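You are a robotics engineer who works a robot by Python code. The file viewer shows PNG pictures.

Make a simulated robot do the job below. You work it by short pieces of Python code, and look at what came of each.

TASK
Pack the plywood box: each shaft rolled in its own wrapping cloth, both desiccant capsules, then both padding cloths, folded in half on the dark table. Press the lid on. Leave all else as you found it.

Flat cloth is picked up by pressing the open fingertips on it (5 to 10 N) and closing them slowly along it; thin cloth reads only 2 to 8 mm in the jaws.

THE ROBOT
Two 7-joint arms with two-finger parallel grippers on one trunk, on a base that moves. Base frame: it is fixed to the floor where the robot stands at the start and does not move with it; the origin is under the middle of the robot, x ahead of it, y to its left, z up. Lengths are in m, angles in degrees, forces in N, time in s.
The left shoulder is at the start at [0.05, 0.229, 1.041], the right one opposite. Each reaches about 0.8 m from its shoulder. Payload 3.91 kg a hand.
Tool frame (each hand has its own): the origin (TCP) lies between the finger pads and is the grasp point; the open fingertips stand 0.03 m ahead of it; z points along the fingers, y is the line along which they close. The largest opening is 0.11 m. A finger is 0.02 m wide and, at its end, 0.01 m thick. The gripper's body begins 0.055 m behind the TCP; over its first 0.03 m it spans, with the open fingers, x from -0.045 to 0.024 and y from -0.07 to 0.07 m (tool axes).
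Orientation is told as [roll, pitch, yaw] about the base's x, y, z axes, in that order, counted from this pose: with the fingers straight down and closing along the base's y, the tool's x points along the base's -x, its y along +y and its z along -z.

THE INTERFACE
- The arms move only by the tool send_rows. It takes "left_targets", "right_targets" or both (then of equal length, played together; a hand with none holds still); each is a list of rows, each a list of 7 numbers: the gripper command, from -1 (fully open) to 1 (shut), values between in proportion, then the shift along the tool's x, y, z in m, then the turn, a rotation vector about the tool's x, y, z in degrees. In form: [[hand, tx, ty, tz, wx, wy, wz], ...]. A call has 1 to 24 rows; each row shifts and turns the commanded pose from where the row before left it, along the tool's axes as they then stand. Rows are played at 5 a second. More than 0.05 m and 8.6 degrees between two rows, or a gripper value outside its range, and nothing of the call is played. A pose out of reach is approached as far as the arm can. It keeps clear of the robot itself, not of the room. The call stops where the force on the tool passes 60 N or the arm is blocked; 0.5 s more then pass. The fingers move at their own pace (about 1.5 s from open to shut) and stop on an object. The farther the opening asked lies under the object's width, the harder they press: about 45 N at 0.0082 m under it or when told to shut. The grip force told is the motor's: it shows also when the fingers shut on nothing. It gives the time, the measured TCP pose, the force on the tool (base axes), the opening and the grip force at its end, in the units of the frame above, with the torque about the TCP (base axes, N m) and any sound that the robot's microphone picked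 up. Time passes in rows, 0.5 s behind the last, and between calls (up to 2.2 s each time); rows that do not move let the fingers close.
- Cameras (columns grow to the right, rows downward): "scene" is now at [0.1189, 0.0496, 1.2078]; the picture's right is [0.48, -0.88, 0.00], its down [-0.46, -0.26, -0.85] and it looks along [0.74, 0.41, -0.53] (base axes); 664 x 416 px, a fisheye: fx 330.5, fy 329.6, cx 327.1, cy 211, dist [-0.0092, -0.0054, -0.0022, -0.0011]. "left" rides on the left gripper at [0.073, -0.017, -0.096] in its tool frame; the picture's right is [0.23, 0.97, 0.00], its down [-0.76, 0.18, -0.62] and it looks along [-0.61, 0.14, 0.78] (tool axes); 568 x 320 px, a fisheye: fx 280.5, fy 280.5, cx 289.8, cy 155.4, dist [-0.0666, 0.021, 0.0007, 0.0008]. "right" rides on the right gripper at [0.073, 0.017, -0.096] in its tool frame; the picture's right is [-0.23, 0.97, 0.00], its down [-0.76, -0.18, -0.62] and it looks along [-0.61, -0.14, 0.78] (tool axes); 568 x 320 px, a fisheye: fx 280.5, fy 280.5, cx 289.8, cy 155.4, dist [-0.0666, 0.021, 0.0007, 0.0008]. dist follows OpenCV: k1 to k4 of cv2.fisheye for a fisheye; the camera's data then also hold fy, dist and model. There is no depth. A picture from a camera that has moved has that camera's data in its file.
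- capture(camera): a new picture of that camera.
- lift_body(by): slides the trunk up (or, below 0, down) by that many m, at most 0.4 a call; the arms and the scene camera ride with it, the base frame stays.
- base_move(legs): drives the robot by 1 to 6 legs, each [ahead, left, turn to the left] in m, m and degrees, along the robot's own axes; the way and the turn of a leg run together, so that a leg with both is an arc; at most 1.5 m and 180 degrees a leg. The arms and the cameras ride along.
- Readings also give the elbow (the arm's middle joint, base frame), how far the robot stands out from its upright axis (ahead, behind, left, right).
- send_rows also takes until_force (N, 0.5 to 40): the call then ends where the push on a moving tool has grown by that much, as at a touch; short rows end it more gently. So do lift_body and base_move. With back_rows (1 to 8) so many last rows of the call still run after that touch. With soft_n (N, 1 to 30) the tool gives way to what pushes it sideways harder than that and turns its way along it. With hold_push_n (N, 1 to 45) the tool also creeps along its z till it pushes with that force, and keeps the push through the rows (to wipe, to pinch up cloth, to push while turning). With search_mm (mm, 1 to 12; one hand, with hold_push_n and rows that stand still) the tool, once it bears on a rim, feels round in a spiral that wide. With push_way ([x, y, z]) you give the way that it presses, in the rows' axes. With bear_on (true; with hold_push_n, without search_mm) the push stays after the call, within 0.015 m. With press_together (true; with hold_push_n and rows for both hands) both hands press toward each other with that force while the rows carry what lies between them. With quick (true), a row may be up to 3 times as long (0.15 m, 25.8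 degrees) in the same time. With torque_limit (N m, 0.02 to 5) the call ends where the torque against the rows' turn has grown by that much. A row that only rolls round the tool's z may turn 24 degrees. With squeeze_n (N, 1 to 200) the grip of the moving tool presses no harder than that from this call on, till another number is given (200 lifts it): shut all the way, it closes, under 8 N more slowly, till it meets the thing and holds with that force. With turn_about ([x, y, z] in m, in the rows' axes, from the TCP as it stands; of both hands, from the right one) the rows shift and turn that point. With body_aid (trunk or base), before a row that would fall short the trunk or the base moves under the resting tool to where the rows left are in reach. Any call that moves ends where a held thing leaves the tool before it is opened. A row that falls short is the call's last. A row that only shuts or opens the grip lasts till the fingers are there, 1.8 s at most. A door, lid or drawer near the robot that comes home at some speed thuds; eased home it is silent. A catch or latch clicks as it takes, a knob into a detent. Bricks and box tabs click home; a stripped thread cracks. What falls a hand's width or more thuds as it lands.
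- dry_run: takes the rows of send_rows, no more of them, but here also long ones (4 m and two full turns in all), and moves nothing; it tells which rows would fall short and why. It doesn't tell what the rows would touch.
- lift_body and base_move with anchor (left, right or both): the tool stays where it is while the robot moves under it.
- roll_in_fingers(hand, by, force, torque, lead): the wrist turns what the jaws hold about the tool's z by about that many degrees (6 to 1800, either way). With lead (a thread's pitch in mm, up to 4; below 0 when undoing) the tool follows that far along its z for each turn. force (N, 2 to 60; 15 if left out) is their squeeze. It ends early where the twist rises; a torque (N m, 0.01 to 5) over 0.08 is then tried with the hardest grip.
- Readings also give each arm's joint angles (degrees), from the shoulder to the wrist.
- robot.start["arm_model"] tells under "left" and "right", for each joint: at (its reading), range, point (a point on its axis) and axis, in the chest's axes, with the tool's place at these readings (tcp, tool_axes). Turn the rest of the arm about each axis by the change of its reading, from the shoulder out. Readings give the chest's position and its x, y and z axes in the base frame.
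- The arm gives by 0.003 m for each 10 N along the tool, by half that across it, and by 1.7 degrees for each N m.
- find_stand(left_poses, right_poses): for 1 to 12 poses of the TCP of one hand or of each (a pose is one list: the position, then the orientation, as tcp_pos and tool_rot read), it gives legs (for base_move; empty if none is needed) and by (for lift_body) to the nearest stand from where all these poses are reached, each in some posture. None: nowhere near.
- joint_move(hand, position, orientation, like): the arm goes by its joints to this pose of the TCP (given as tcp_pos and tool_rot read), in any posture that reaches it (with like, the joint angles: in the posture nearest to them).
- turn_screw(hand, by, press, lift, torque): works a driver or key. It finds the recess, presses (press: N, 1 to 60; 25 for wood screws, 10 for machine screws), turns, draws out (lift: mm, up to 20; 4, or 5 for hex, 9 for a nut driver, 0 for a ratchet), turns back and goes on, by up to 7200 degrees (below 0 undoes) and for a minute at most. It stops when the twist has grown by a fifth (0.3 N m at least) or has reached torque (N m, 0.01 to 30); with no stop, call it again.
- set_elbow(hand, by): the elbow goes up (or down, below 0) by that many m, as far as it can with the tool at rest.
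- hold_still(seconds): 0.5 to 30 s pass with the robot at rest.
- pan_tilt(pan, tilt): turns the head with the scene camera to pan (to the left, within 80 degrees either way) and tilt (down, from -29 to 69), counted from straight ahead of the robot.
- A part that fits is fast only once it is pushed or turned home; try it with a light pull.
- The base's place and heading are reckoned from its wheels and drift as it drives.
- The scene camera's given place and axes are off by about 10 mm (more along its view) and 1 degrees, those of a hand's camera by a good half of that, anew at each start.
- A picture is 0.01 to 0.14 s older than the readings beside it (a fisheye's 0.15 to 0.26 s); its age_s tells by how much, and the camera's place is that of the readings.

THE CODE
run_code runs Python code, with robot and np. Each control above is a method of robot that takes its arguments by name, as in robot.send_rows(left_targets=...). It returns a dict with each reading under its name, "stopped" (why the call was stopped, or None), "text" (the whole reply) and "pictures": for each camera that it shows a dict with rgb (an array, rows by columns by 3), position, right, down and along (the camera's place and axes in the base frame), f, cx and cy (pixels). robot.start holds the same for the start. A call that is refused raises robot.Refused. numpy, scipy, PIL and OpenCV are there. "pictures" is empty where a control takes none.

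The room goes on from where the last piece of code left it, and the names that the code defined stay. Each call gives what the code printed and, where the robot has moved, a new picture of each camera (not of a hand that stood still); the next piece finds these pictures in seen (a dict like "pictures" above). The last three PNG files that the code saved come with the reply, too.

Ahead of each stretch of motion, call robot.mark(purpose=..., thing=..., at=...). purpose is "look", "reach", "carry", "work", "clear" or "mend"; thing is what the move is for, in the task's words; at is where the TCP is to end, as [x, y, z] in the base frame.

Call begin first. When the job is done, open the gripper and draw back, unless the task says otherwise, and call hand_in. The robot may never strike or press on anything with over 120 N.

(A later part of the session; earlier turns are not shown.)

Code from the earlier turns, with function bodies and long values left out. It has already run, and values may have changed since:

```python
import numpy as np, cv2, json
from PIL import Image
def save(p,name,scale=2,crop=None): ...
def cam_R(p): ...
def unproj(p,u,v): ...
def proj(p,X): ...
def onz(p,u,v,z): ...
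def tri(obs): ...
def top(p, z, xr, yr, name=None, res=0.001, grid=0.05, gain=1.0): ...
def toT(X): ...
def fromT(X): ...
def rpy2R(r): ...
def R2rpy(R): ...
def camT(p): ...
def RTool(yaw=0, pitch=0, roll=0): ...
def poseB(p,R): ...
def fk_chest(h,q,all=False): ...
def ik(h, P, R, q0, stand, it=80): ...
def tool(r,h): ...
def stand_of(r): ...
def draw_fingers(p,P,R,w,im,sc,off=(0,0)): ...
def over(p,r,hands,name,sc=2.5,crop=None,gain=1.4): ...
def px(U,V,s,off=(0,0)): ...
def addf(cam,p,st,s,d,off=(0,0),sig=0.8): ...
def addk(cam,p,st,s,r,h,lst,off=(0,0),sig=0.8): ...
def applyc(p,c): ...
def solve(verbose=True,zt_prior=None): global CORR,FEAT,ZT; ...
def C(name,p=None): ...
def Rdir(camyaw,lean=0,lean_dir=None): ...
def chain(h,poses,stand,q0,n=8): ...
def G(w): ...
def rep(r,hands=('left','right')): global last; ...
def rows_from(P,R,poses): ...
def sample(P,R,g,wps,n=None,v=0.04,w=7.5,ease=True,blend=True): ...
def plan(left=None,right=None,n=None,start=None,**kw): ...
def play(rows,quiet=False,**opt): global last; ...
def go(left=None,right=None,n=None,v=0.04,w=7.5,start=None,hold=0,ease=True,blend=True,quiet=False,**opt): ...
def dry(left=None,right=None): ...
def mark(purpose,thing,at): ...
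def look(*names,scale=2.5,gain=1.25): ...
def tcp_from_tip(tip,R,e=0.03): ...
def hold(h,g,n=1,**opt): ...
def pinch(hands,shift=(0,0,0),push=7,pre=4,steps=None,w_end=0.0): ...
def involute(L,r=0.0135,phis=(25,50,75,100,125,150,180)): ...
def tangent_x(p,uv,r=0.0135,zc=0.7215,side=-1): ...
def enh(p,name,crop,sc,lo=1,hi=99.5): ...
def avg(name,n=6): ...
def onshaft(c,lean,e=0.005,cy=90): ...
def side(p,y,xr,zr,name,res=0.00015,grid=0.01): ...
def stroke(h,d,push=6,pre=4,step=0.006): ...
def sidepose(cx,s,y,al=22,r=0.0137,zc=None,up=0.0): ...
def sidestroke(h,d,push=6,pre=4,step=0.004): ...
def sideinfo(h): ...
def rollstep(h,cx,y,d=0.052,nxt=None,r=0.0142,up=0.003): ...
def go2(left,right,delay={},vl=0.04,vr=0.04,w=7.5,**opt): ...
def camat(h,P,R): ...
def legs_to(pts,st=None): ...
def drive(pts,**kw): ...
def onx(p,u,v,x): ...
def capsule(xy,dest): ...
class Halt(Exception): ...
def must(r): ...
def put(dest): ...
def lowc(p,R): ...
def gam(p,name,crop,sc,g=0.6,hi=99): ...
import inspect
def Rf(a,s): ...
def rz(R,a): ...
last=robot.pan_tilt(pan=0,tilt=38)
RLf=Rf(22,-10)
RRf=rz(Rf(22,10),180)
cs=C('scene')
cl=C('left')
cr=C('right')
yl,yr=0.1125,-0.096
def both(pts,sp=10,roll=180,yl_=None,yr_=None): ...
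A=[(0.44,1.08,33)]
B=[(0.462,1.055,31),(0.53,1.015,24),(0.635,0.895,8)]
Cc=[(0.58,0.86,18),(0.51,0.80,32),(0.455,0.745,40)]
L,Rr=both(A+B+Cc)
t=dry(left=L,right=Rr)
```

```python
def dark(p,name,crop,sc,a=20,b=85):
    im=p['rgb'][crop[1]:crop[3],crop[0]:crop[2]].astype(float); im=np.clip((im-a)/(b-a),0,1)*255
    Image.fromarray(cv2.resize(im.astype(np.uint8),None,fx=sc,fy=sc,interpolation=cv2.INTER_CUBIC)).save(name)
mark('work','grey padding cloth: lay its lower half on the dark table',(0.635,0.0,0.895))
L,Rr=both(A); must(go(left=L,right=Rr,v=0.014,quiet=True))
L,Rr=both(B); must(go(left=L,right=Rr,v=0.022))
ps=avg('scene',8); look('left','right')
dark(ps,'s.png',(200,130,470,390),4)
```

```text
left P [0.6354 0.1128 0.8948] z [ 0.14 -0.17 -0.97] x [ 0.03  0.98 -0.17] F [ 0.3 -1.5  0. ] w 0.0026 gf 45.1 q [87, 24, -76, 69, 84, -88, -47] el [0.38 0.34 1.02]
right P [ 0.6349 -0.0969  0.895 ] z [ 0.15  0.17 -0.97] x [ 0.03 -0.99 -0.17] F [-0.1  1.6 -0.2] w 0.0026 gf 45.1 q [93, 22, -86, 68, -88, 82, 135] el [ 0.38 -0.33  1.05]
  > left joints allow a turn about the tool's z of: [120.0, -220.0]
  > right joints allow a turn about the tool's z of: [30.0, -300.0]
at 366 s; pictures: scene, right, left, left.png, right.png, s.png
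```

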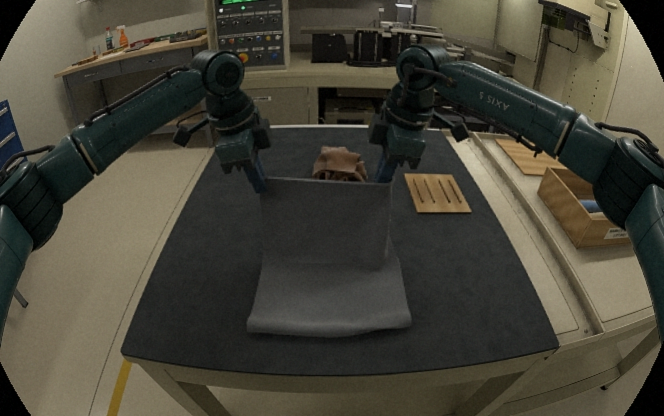

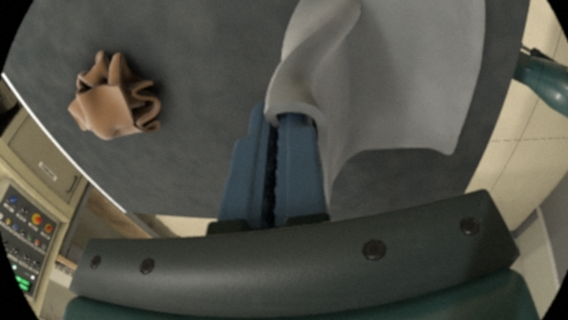

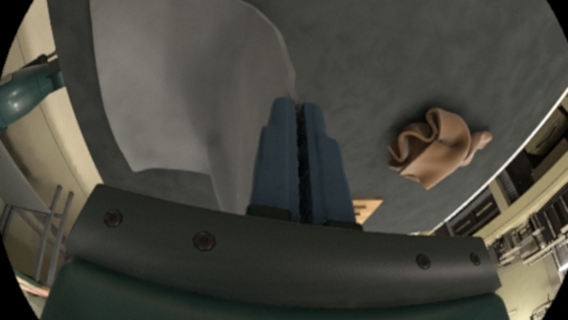

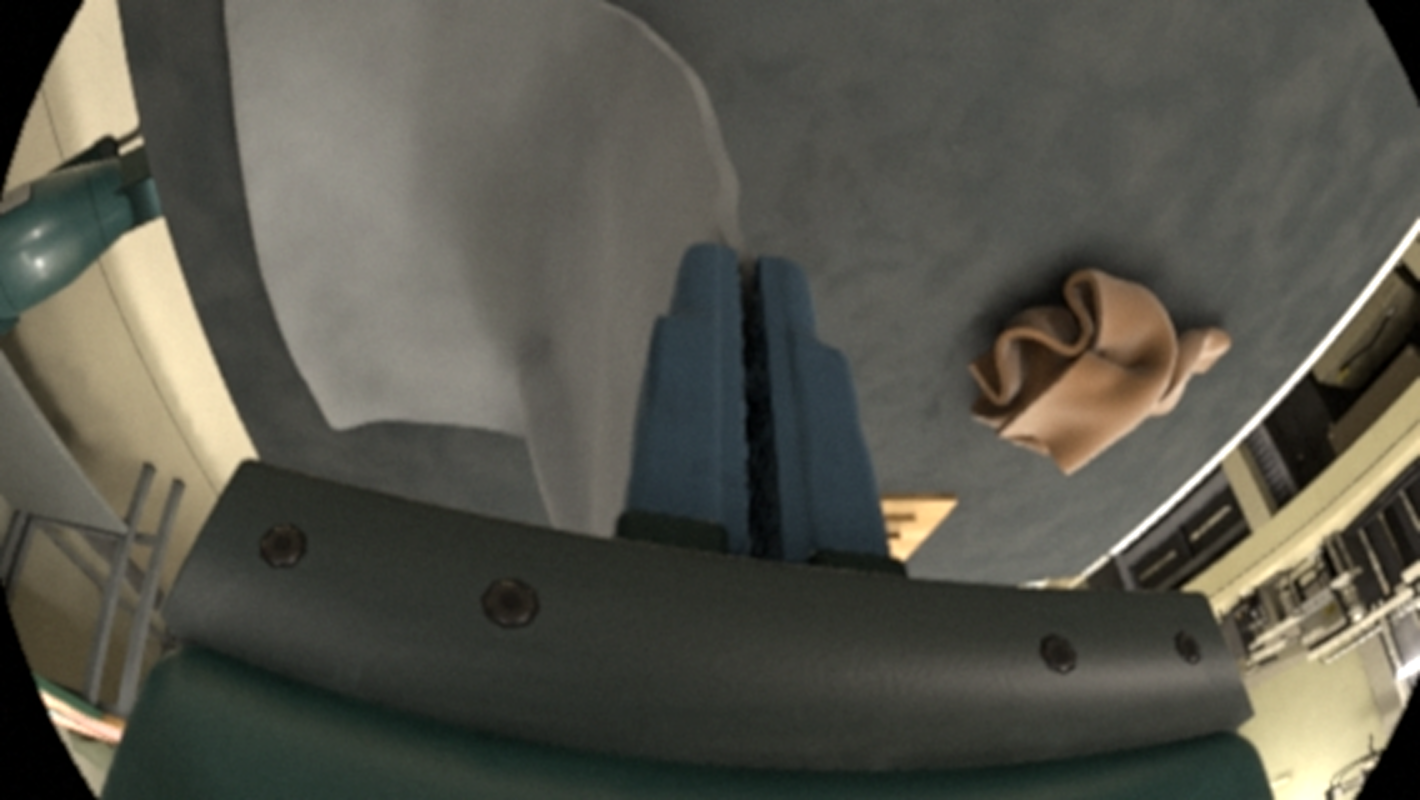

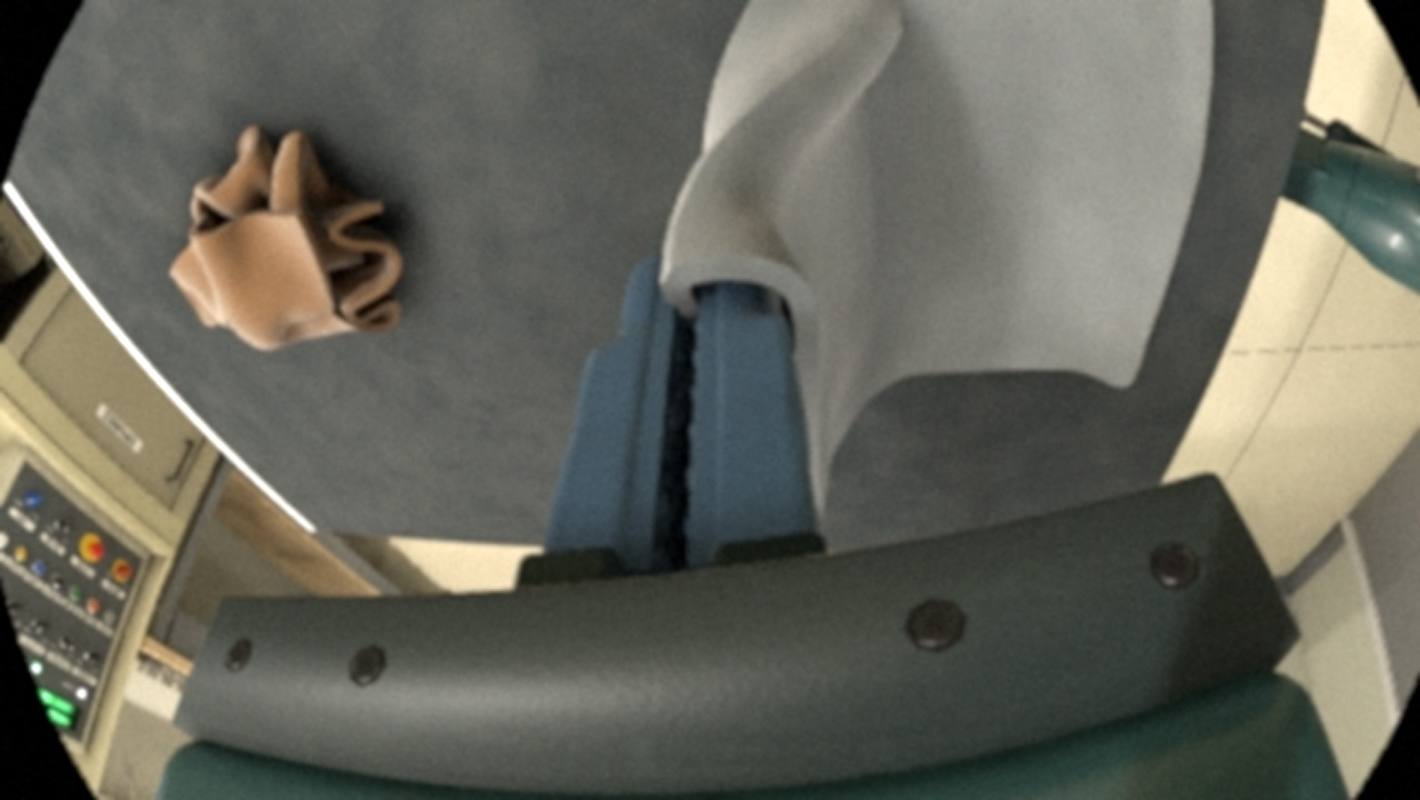

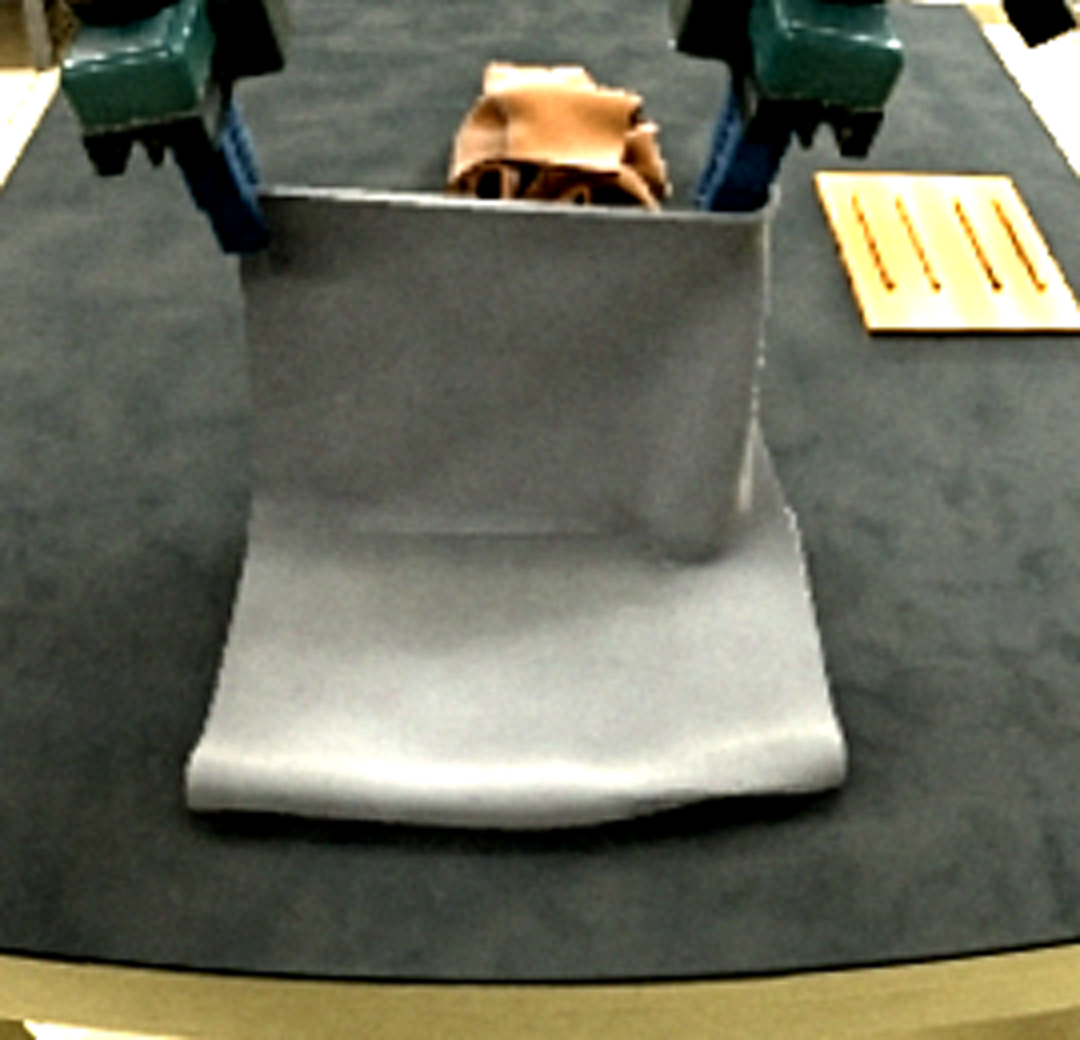

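```python
pl=avg('left',6); pr=avg('right',6)
cs=C('scene'); cl=C('left'); cr=C('right')
X,res=tri([(cs,*px(187,775,4,(200,130))),(cr,*px(1133,383,2.5))]); print('near-left',X.round(3),res)
X,res=tri([(cs,*px(845,760,4,(200,130))),(cl,*px(335,430,2.5))]); print('near-right',X.round(3),res)
top(cs,0.715,(0.38,0.70),(-0.19,0.19),'t.png',res=0.0004,grid=0.02,gain=2.6)
enh(pr,'r.png',(380,90,500,190),9); enh(pl,'l.png',(80,90,220,200),8)
for U,V in ((250,520),(795,520),(187,810),(510,827),(845,787)):
    print(onz(cs,*px(U,V,4,(200,130)),0.714).round(3))
```

```text
near-left [0.456 0.125 0.725] [array([1.2, 1.4]), array([-1. ,  1.7])]
near-right [ 0.462 -0.139  0.73 ] [array([ 0.9, -1.1]), array([-0.7, -1.3])]
[0.614 0.123 0.714]
[ 0.611 -0.143  0.714]
[0.448 0.128 0.714]
[ 0.444 -0.002  0.714]
[ 0.457 -0.14   0.714]
at 366 s; pictures: t.png, r.png, l.png
```

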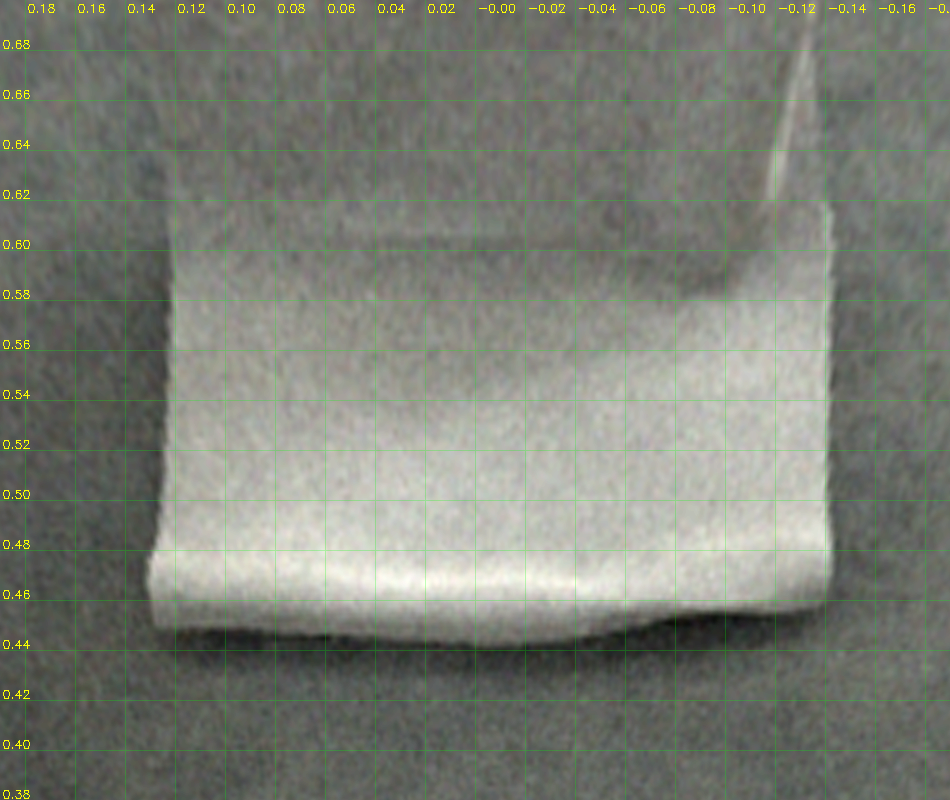

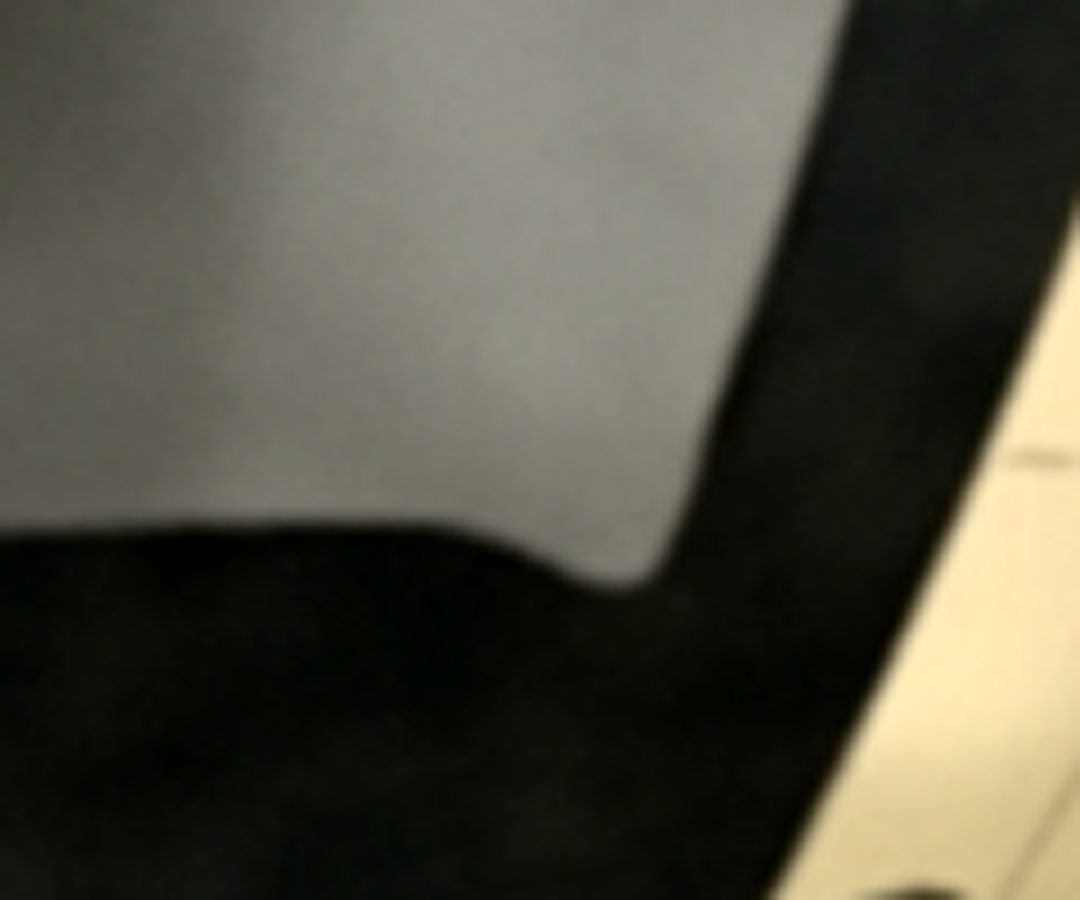

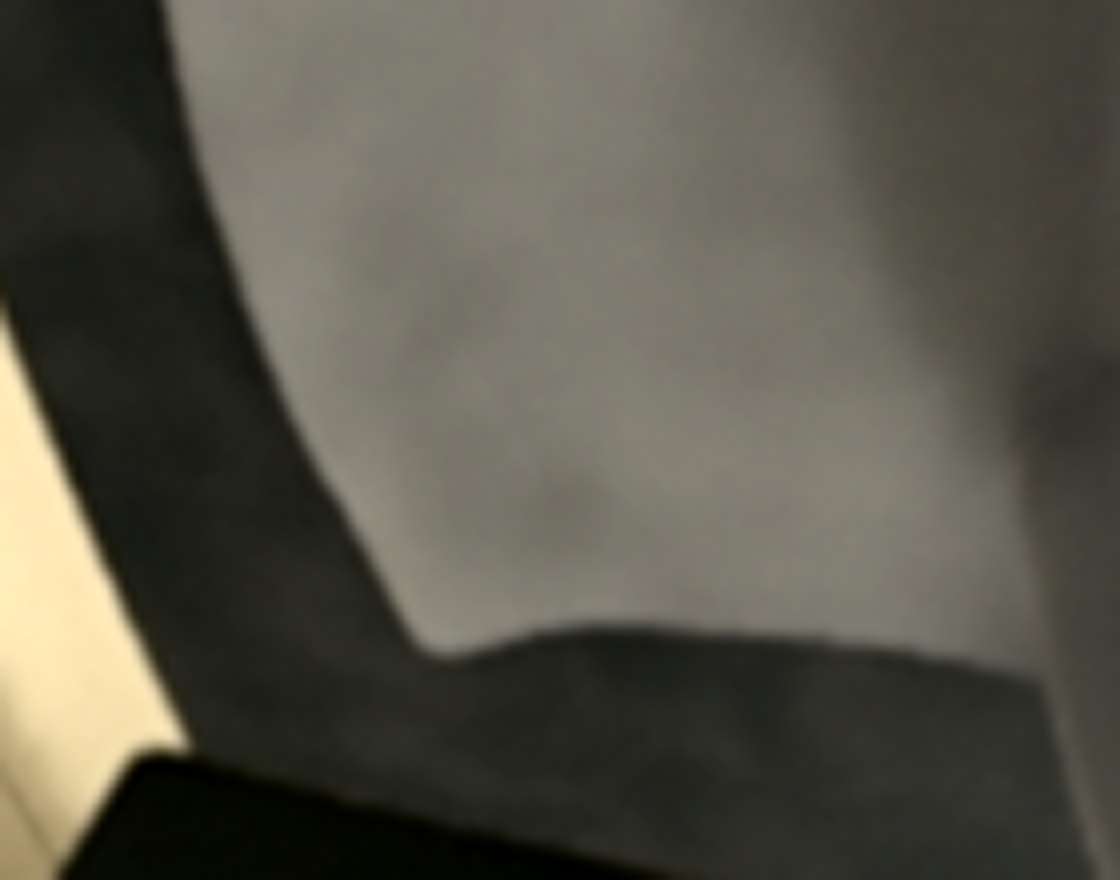

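```python
A=[(0.52,1.02,25),(0.44,1.11,38),(0.385,1.13,45)]
B=[(0.40,1.10,43),(0.45,1.075,37),(0.53,1.03,24),(0.63,0.915,8)]
L,Rr=both(A+B); t=dry(left=L,right=Rr)
if 'every row' in t:
    mark('mend','grey padding cloth: lift it so that the tucked edge falls out',(0.385,0.0,1.13))
    L,Rr=both(A); must(go(left=L,right=Rr,v=0.025))
    ps=avg('scene',8); look('left','right')
    dark(ps,'s.png',(170,130,500,416),3.5)
```

```text
DRY: every row is in reach
left P [0.3857 0.112  1.1309] z [ 0.69 -0.17 -0.7 ] x [ 0.12  0.99 -0.12] F [ 0.4 -0.6 -0.2] w 0.0026 gf 44.8 q [118, 42, -62, 131, 92, -101, -4] el [0.3  0.42 1.16]
right P [ 0.3868 -0.0956  1.1317] z [ 0.69  0.17 -0.7 ] x [ 0.12 -0.98 -0.12] F [-0.   0.4 -0.4] w 0.0026 gf 44.5 q [163, 40, -110, 129, -72, 66, 172] el [ 0.17 -0.42  1.27]
  > left joints allow a turn about the tool's z of: [160.0, -170.0]
  > right joints allow a turn about the tool's z of: [0.0, -350.0]
at 371 s; pictures: scene, right, left, left.png, right.png, s.png
```

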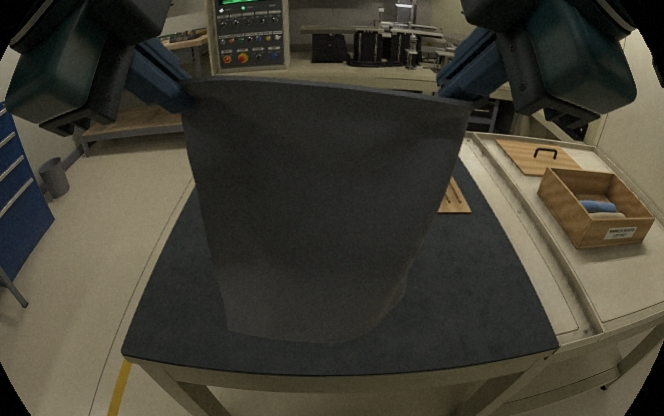

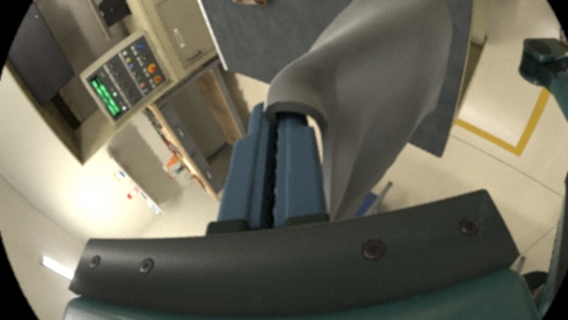

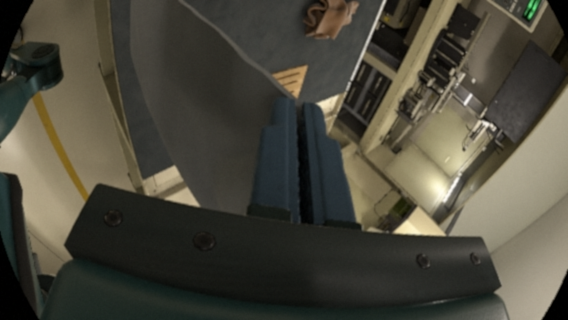

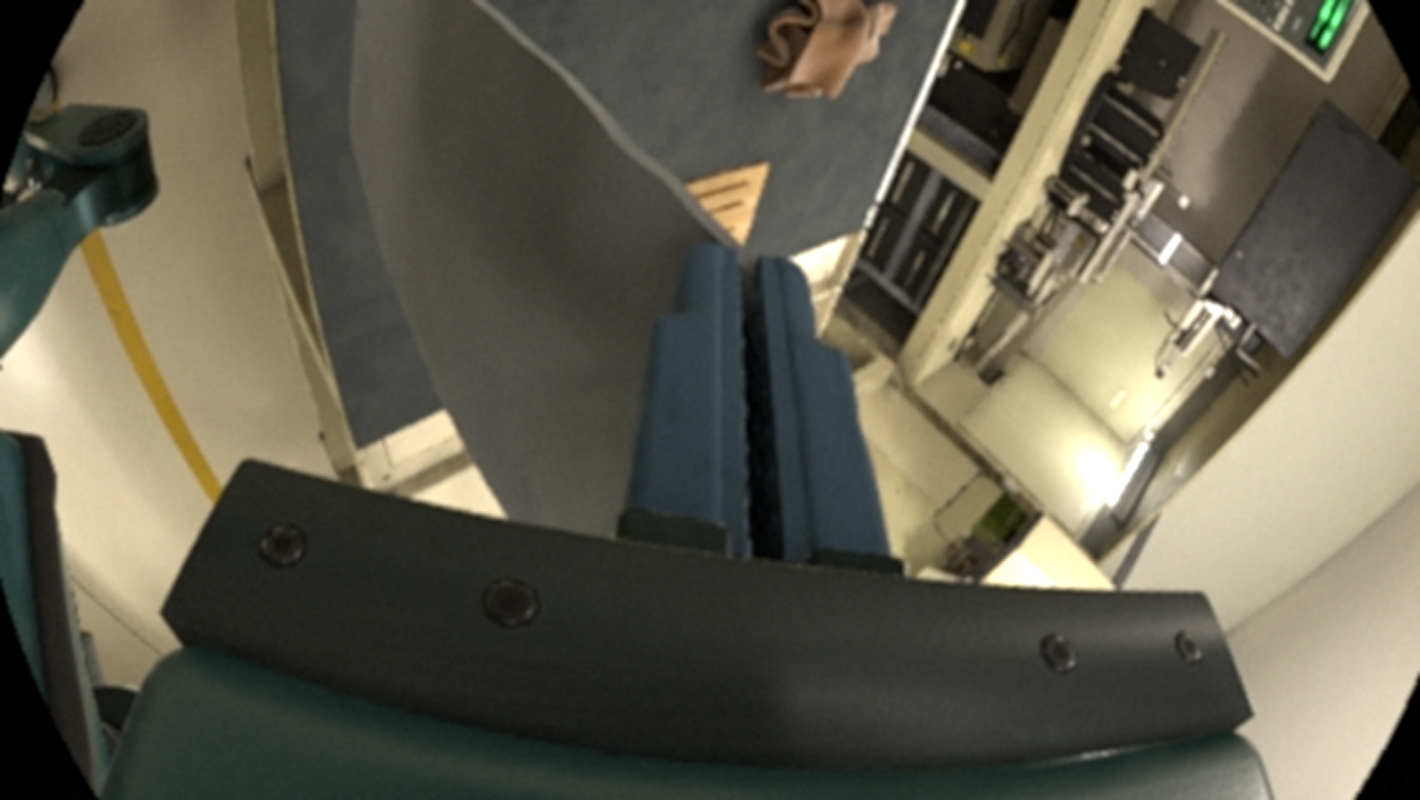

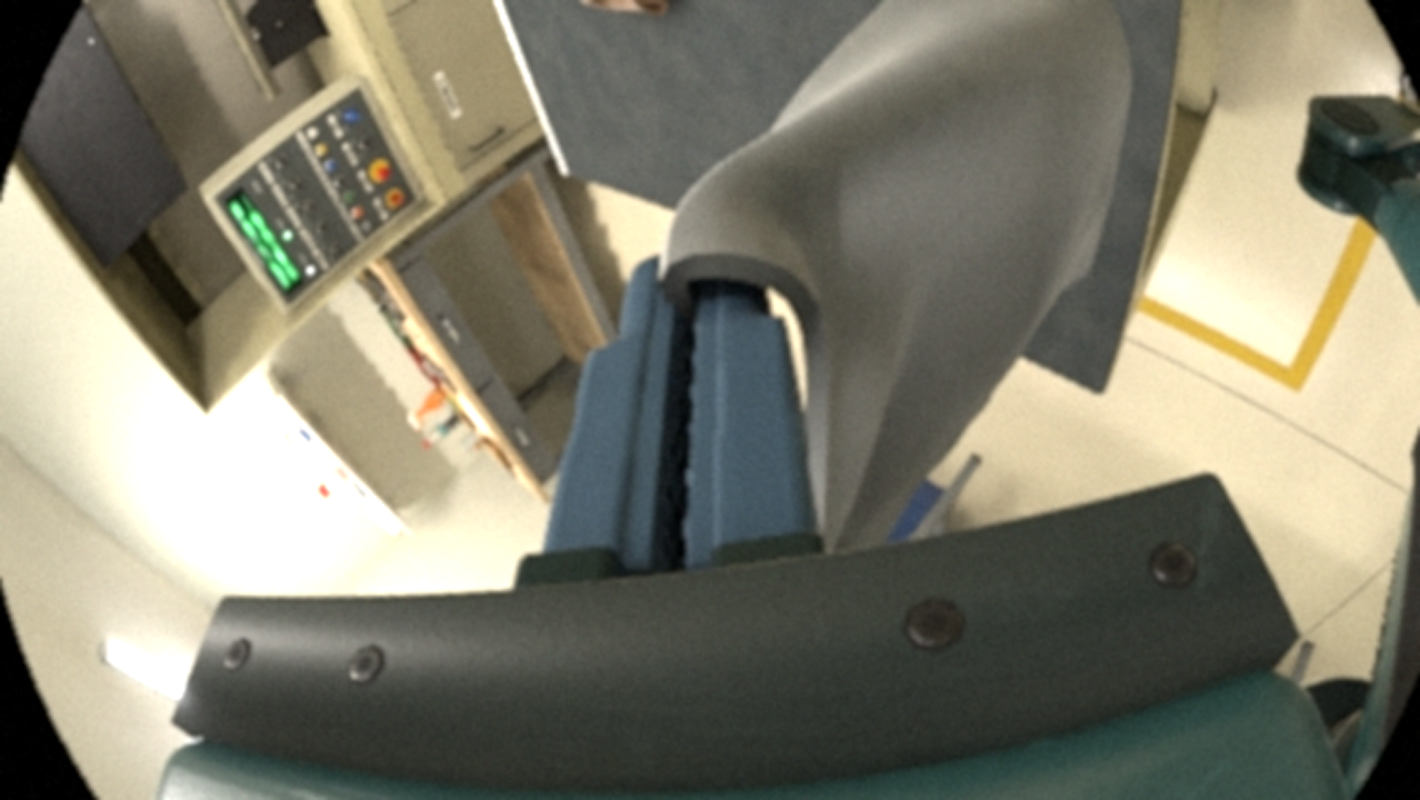

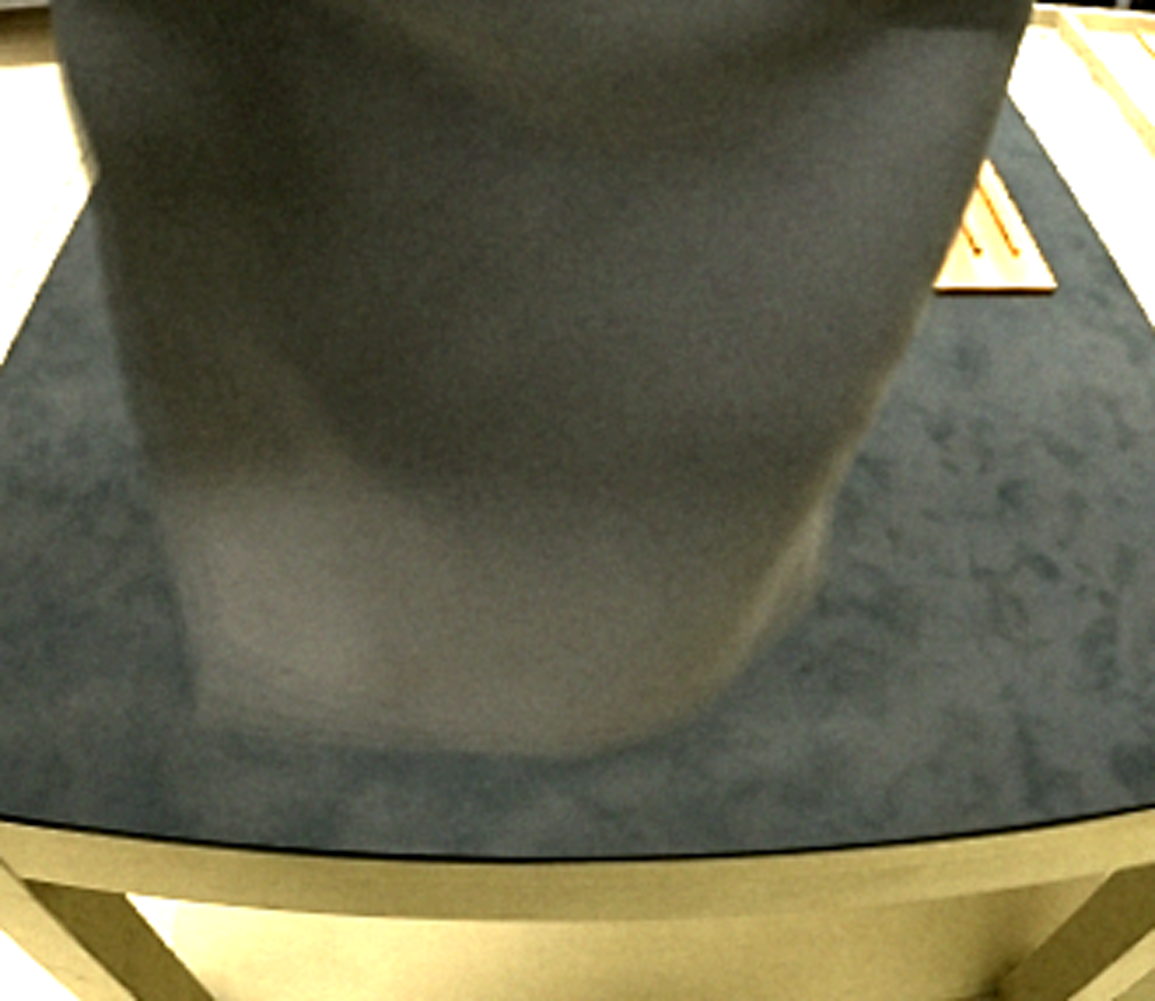

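```python
pl=avg('left',4); pr=avg('right',4); ps=avg('scene',8)
cs=C('scene'); cl=C('left'); cr=C('right')
X,res=tri([(cs,*px(200,718,3.5,(170,130))),(cr,*px(1088,272,2.5))]); print('bl',X.round(3),res)
for nm,(U,V) in dict(bm=(560,757),br=(822,585)).items():
    for z in (0.71,0.73,0.75,0.77,0.79):
        p=onz(cs,*px(U,V,3.5,(170,130)),z); print(nm,p.round(3),(proj(cl,p)*2.5).round(),(proj(cr,p)*2.5).round())
gam(pr,'r.png',(350,0,480,150),7,g=0.8); gam(pl,'l.png',(100,0,230,170),6,g=0.8,hi=85)
```

```text
bl [0.402 0.138 0.79 ] [array([-1.8, -3.1]), array([ 2.3, -1.2])]
bm [ 0.429 -0.006  0.71 ] [344.  78.] [1108.   36.]
bm [ 0.418 -0.006  0.73 ] [336.  91.] [1116.   49.]
bm [ 0.407 -0.005  0.75 ] [328. 105.] [1124.   63.]
bm [ 0.396 -0.005  0.77 ] [320. 121.] [1133.   78.]
bm [ 0.385 -0.005  0.79 ] [311. 138.] [1143.   95.]
br [ 0.523 -0.14   0.71 ] [458. 192.] [ 971. -162.]
br [ 0.508 -0.134  0.73 ] [451. 202.] [ 981. -151.]
br [ 0.493 -0.128  0.75 ] [444. 214.] [ 992. -138.]
br [ 0.478 -0.122  0.77 ] [437. 226.] [1003. -125.]
br [ 0.463 -0.116  0.79 ] [429. 240.] [1016. -109.]
at 373 s; pictures: r.png, l.png
```

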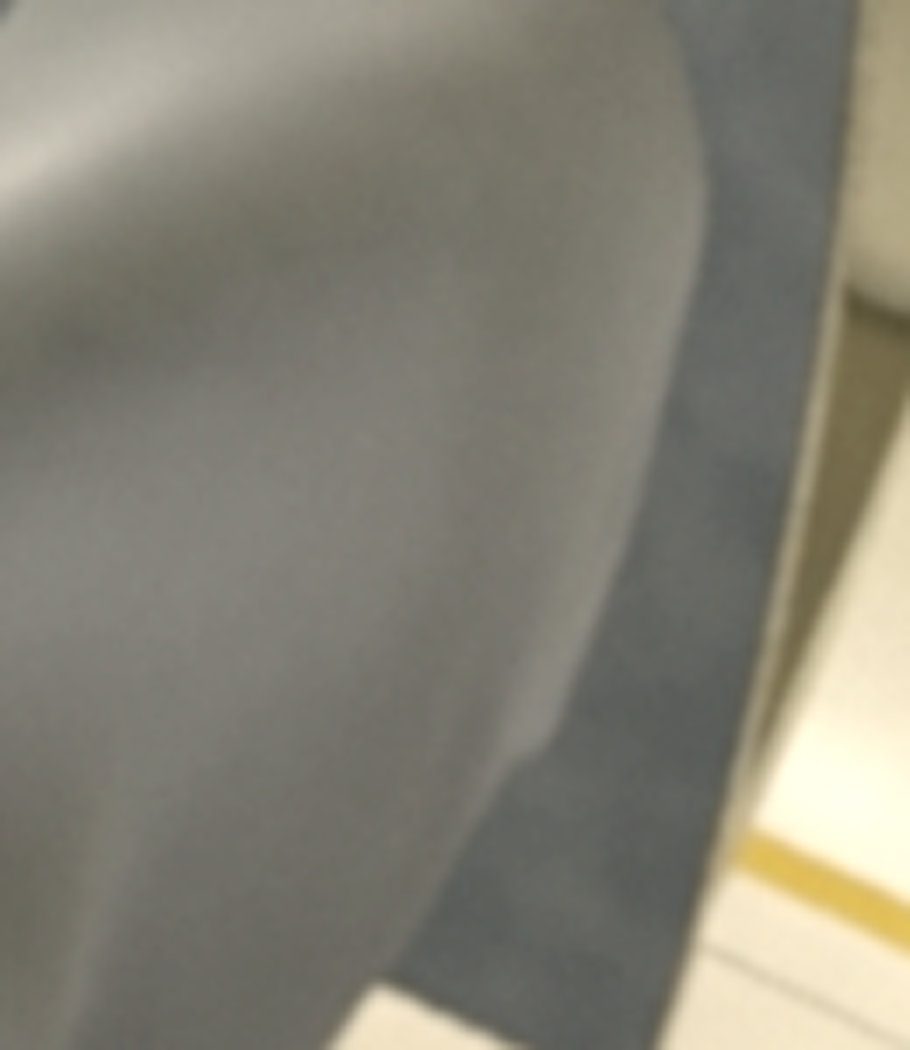

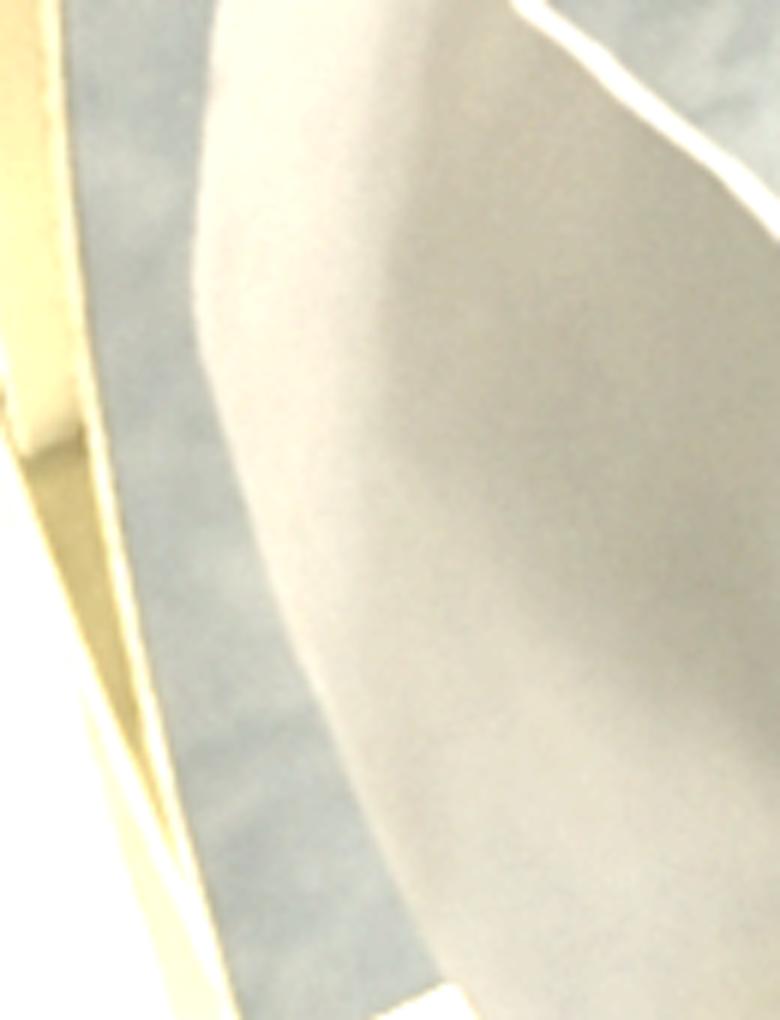

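```python
B=[(0.40,1.085,43),(0.45,1.058,37),(0.535,1.035,24)]
L,Rr=both(B); t=dry(left=L,right=Rr)
if 'every row' in t:
    mark('work','grey padding cloth: lay its lower half on the dark table',(0.535,0.0,1.035))
    must(go(left=L,right=Rr,v=0.03))
    ps=avg('scene',8); look('left','right')
    dark(ps,'s.png',(200,130,470,390),4)
```

```text
DRY: right hand would fall short: row 1 (row 1: joint 1, 7 at its end (1 is at the shoulder); short by 0.013 m and 0.0 degrees; another posture of the arm reaches the last pose; with body_aid the robot looks for a place from which the rows are in reach)
at 373 s; pictures: scene
```

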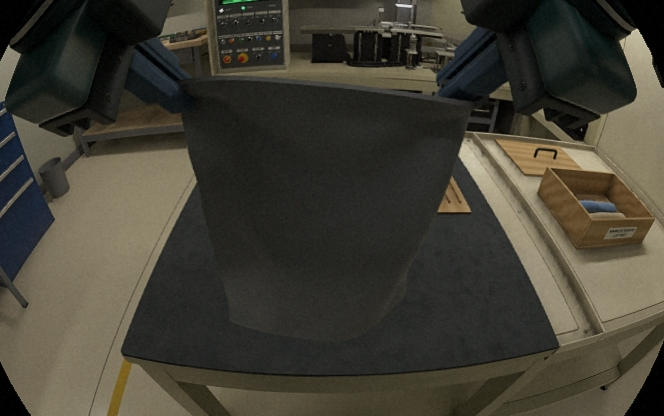

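```python
B=[(0.41,1.085,40),(0.455,1.058,35),(0.535,1.035,24)]
L,Rr=both(B,roll=168); Rr[-1]=both(B,roll=178)[1][-1]; t=dry(left=L,right=Rr)
if 'every row' in t:
    mark('work','grey padding cloth: lay its lower half on the dark table',(0.535,0.0,1.035))
    must(go(left=L,right=Rr,v=0.03))
    ps=avg('scene',8); look('left','right')
    dark(ps,'s.png',(200,130,470,390),4)
```

```text
DRY: every row is in reach
left P [0.5356 0.1116 1.0361] z [ 0.4  -0.17 -0.9 ] x [ 0.07  0.99 -0.16] F [ 0.2 -0.6 -0.2] w 0.0026 gf 45.3 q [101, 37, -72, 103, 86, -93, -26] el [0.35 0.4  1.09]
right P [ 0.5349 -0.0962  1.0355] z [ 0.41  0.17 -0.9 ] x [ 0.11 -0.98 -0.14] F [-0.6  0.6  0. ] w 0.0026 gf 44.5 q [134, 32, -115, 102, -71, 64, 150] el [ 0.29 -0.38  1.22]
  > left joints allow a turn about the tool's z of: [140.0, -200.0]
  > right joints allow a turn about the tool's z of: [40.0, -320.0]
at 376 s; pictures: scene, right, left, left.png, right.png, s.png
```

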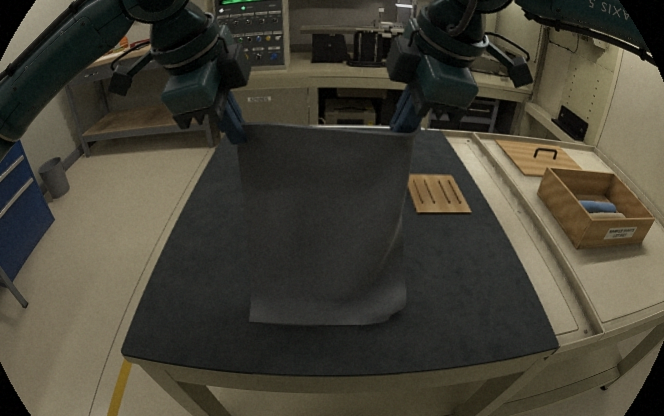

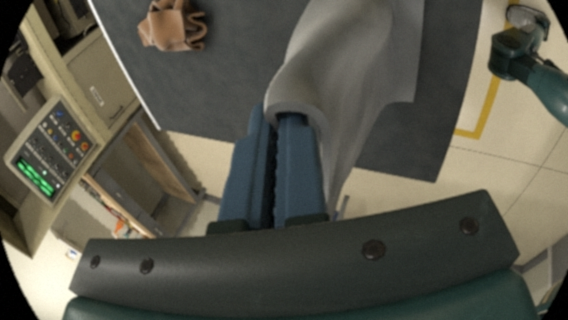

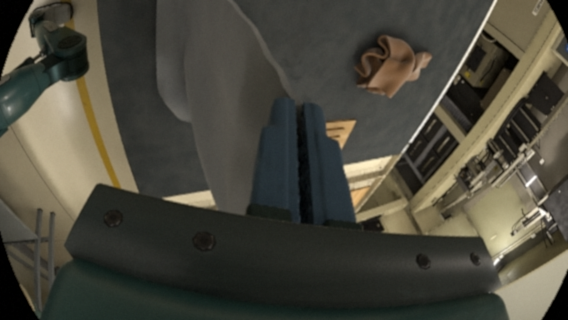

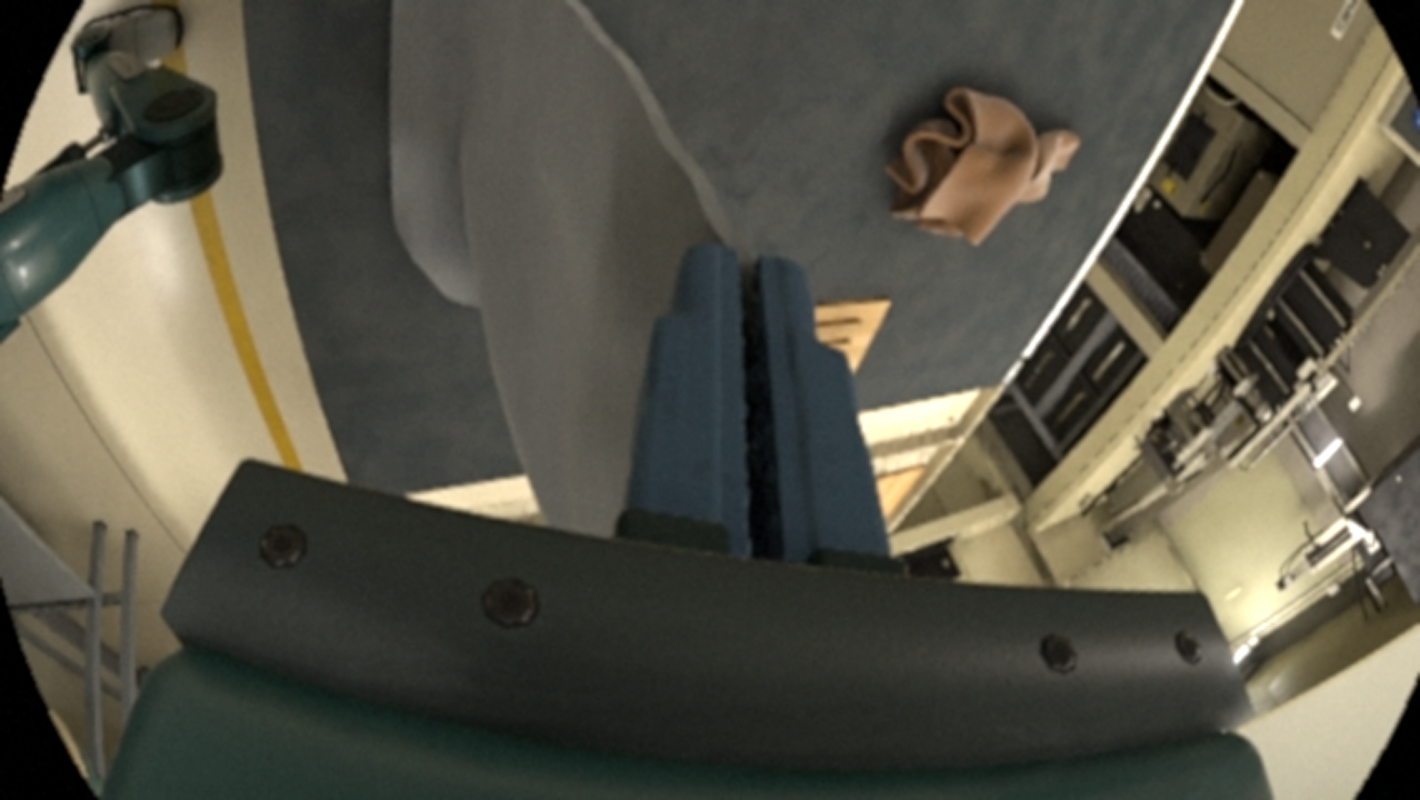

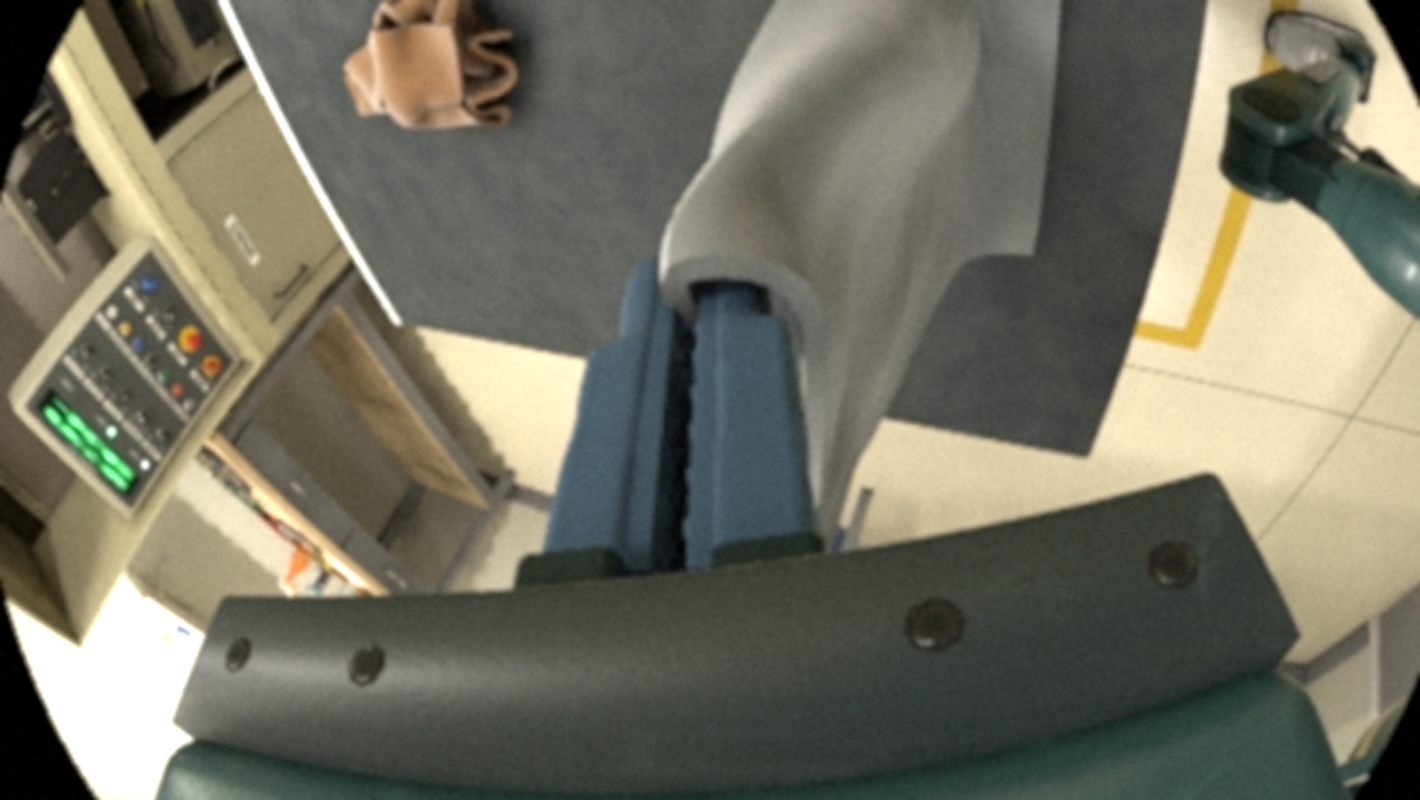

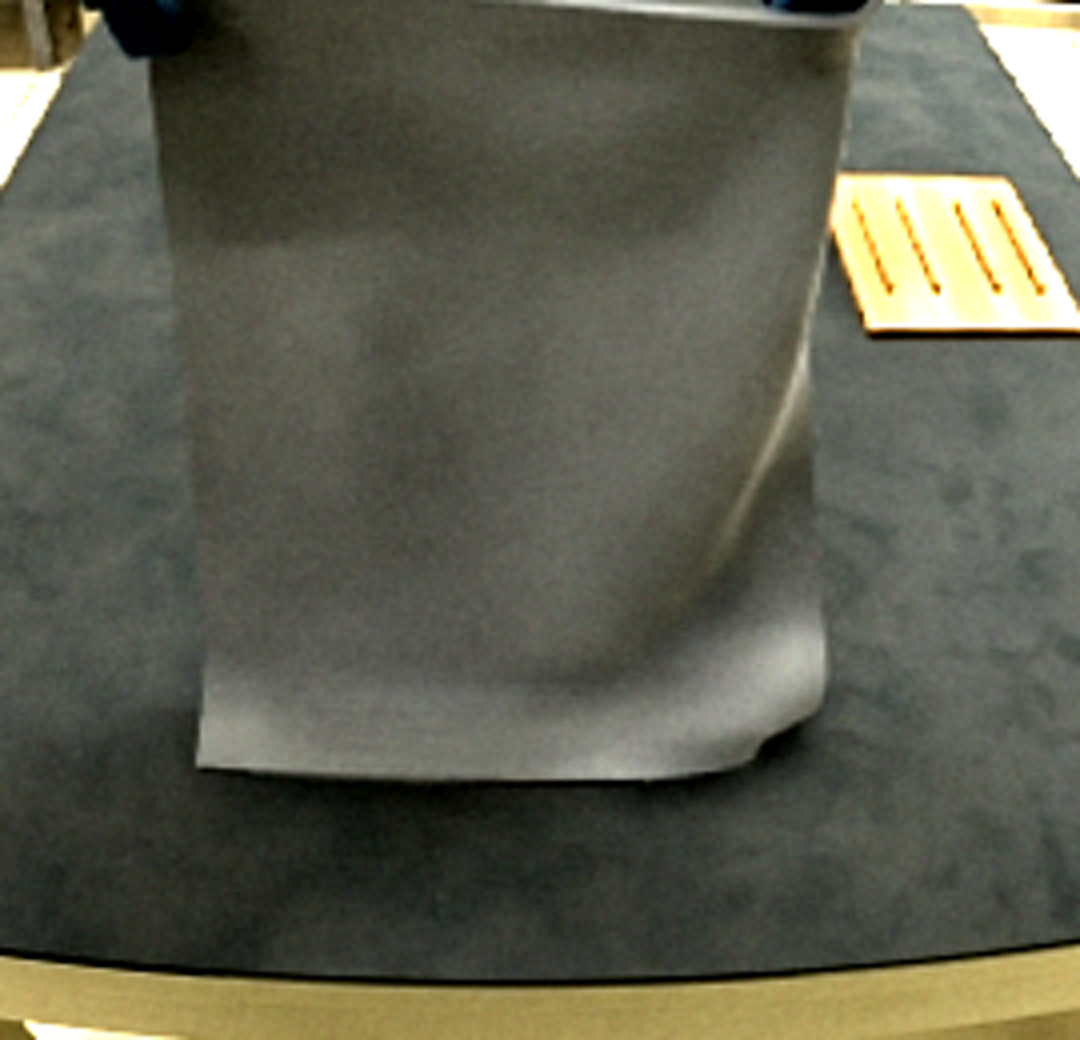

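```python
L=[((0.555,yl,1.035),Rf(20,-10),None)]; Rr=[((0.578,yr+0.001,1.042),rz(Rf(20,10),178),None)]
mark('work','grey padding cloth: lay its lower half on the dark table',(0.57,0.0,1.04))
must(go(left=L,right=Rr,v=0.02))
ps=avg('scene',8); look('left')
dark(ps,'s.png',(200,130,470,390),4)
```

```text
left P [0.5547 0.1125 1.035 ] z [ 0.34 -0.17 -0.93] x [ 0.06  0.99 -0.16] F [ 0.3 -0.6 -0.1] w 0.0026 gf 44.8 q [100, 34, -72, 95, 88, -94, -30] el [0.35 0.39 1.09]
right P [ 0.5783 -0.0957  1.0419] z [ 0.33  0.18 -0.93] x [ 0.09 -0.98 -0.16] F [-0.5  0.6 -0.4] w 0.0026 gf 45.4 q [129, 27, -113, 86, -65, 69, 140] el [ 0.32 -0.35  1.21]
  > left joints allow a turn about the tool's z of: [140.0, -200.0]
  > right joints allow a turn about the tool's z of: [50.0, -310.0]
at 378 s; pictures: scene, right, left, left.png, s.png
```

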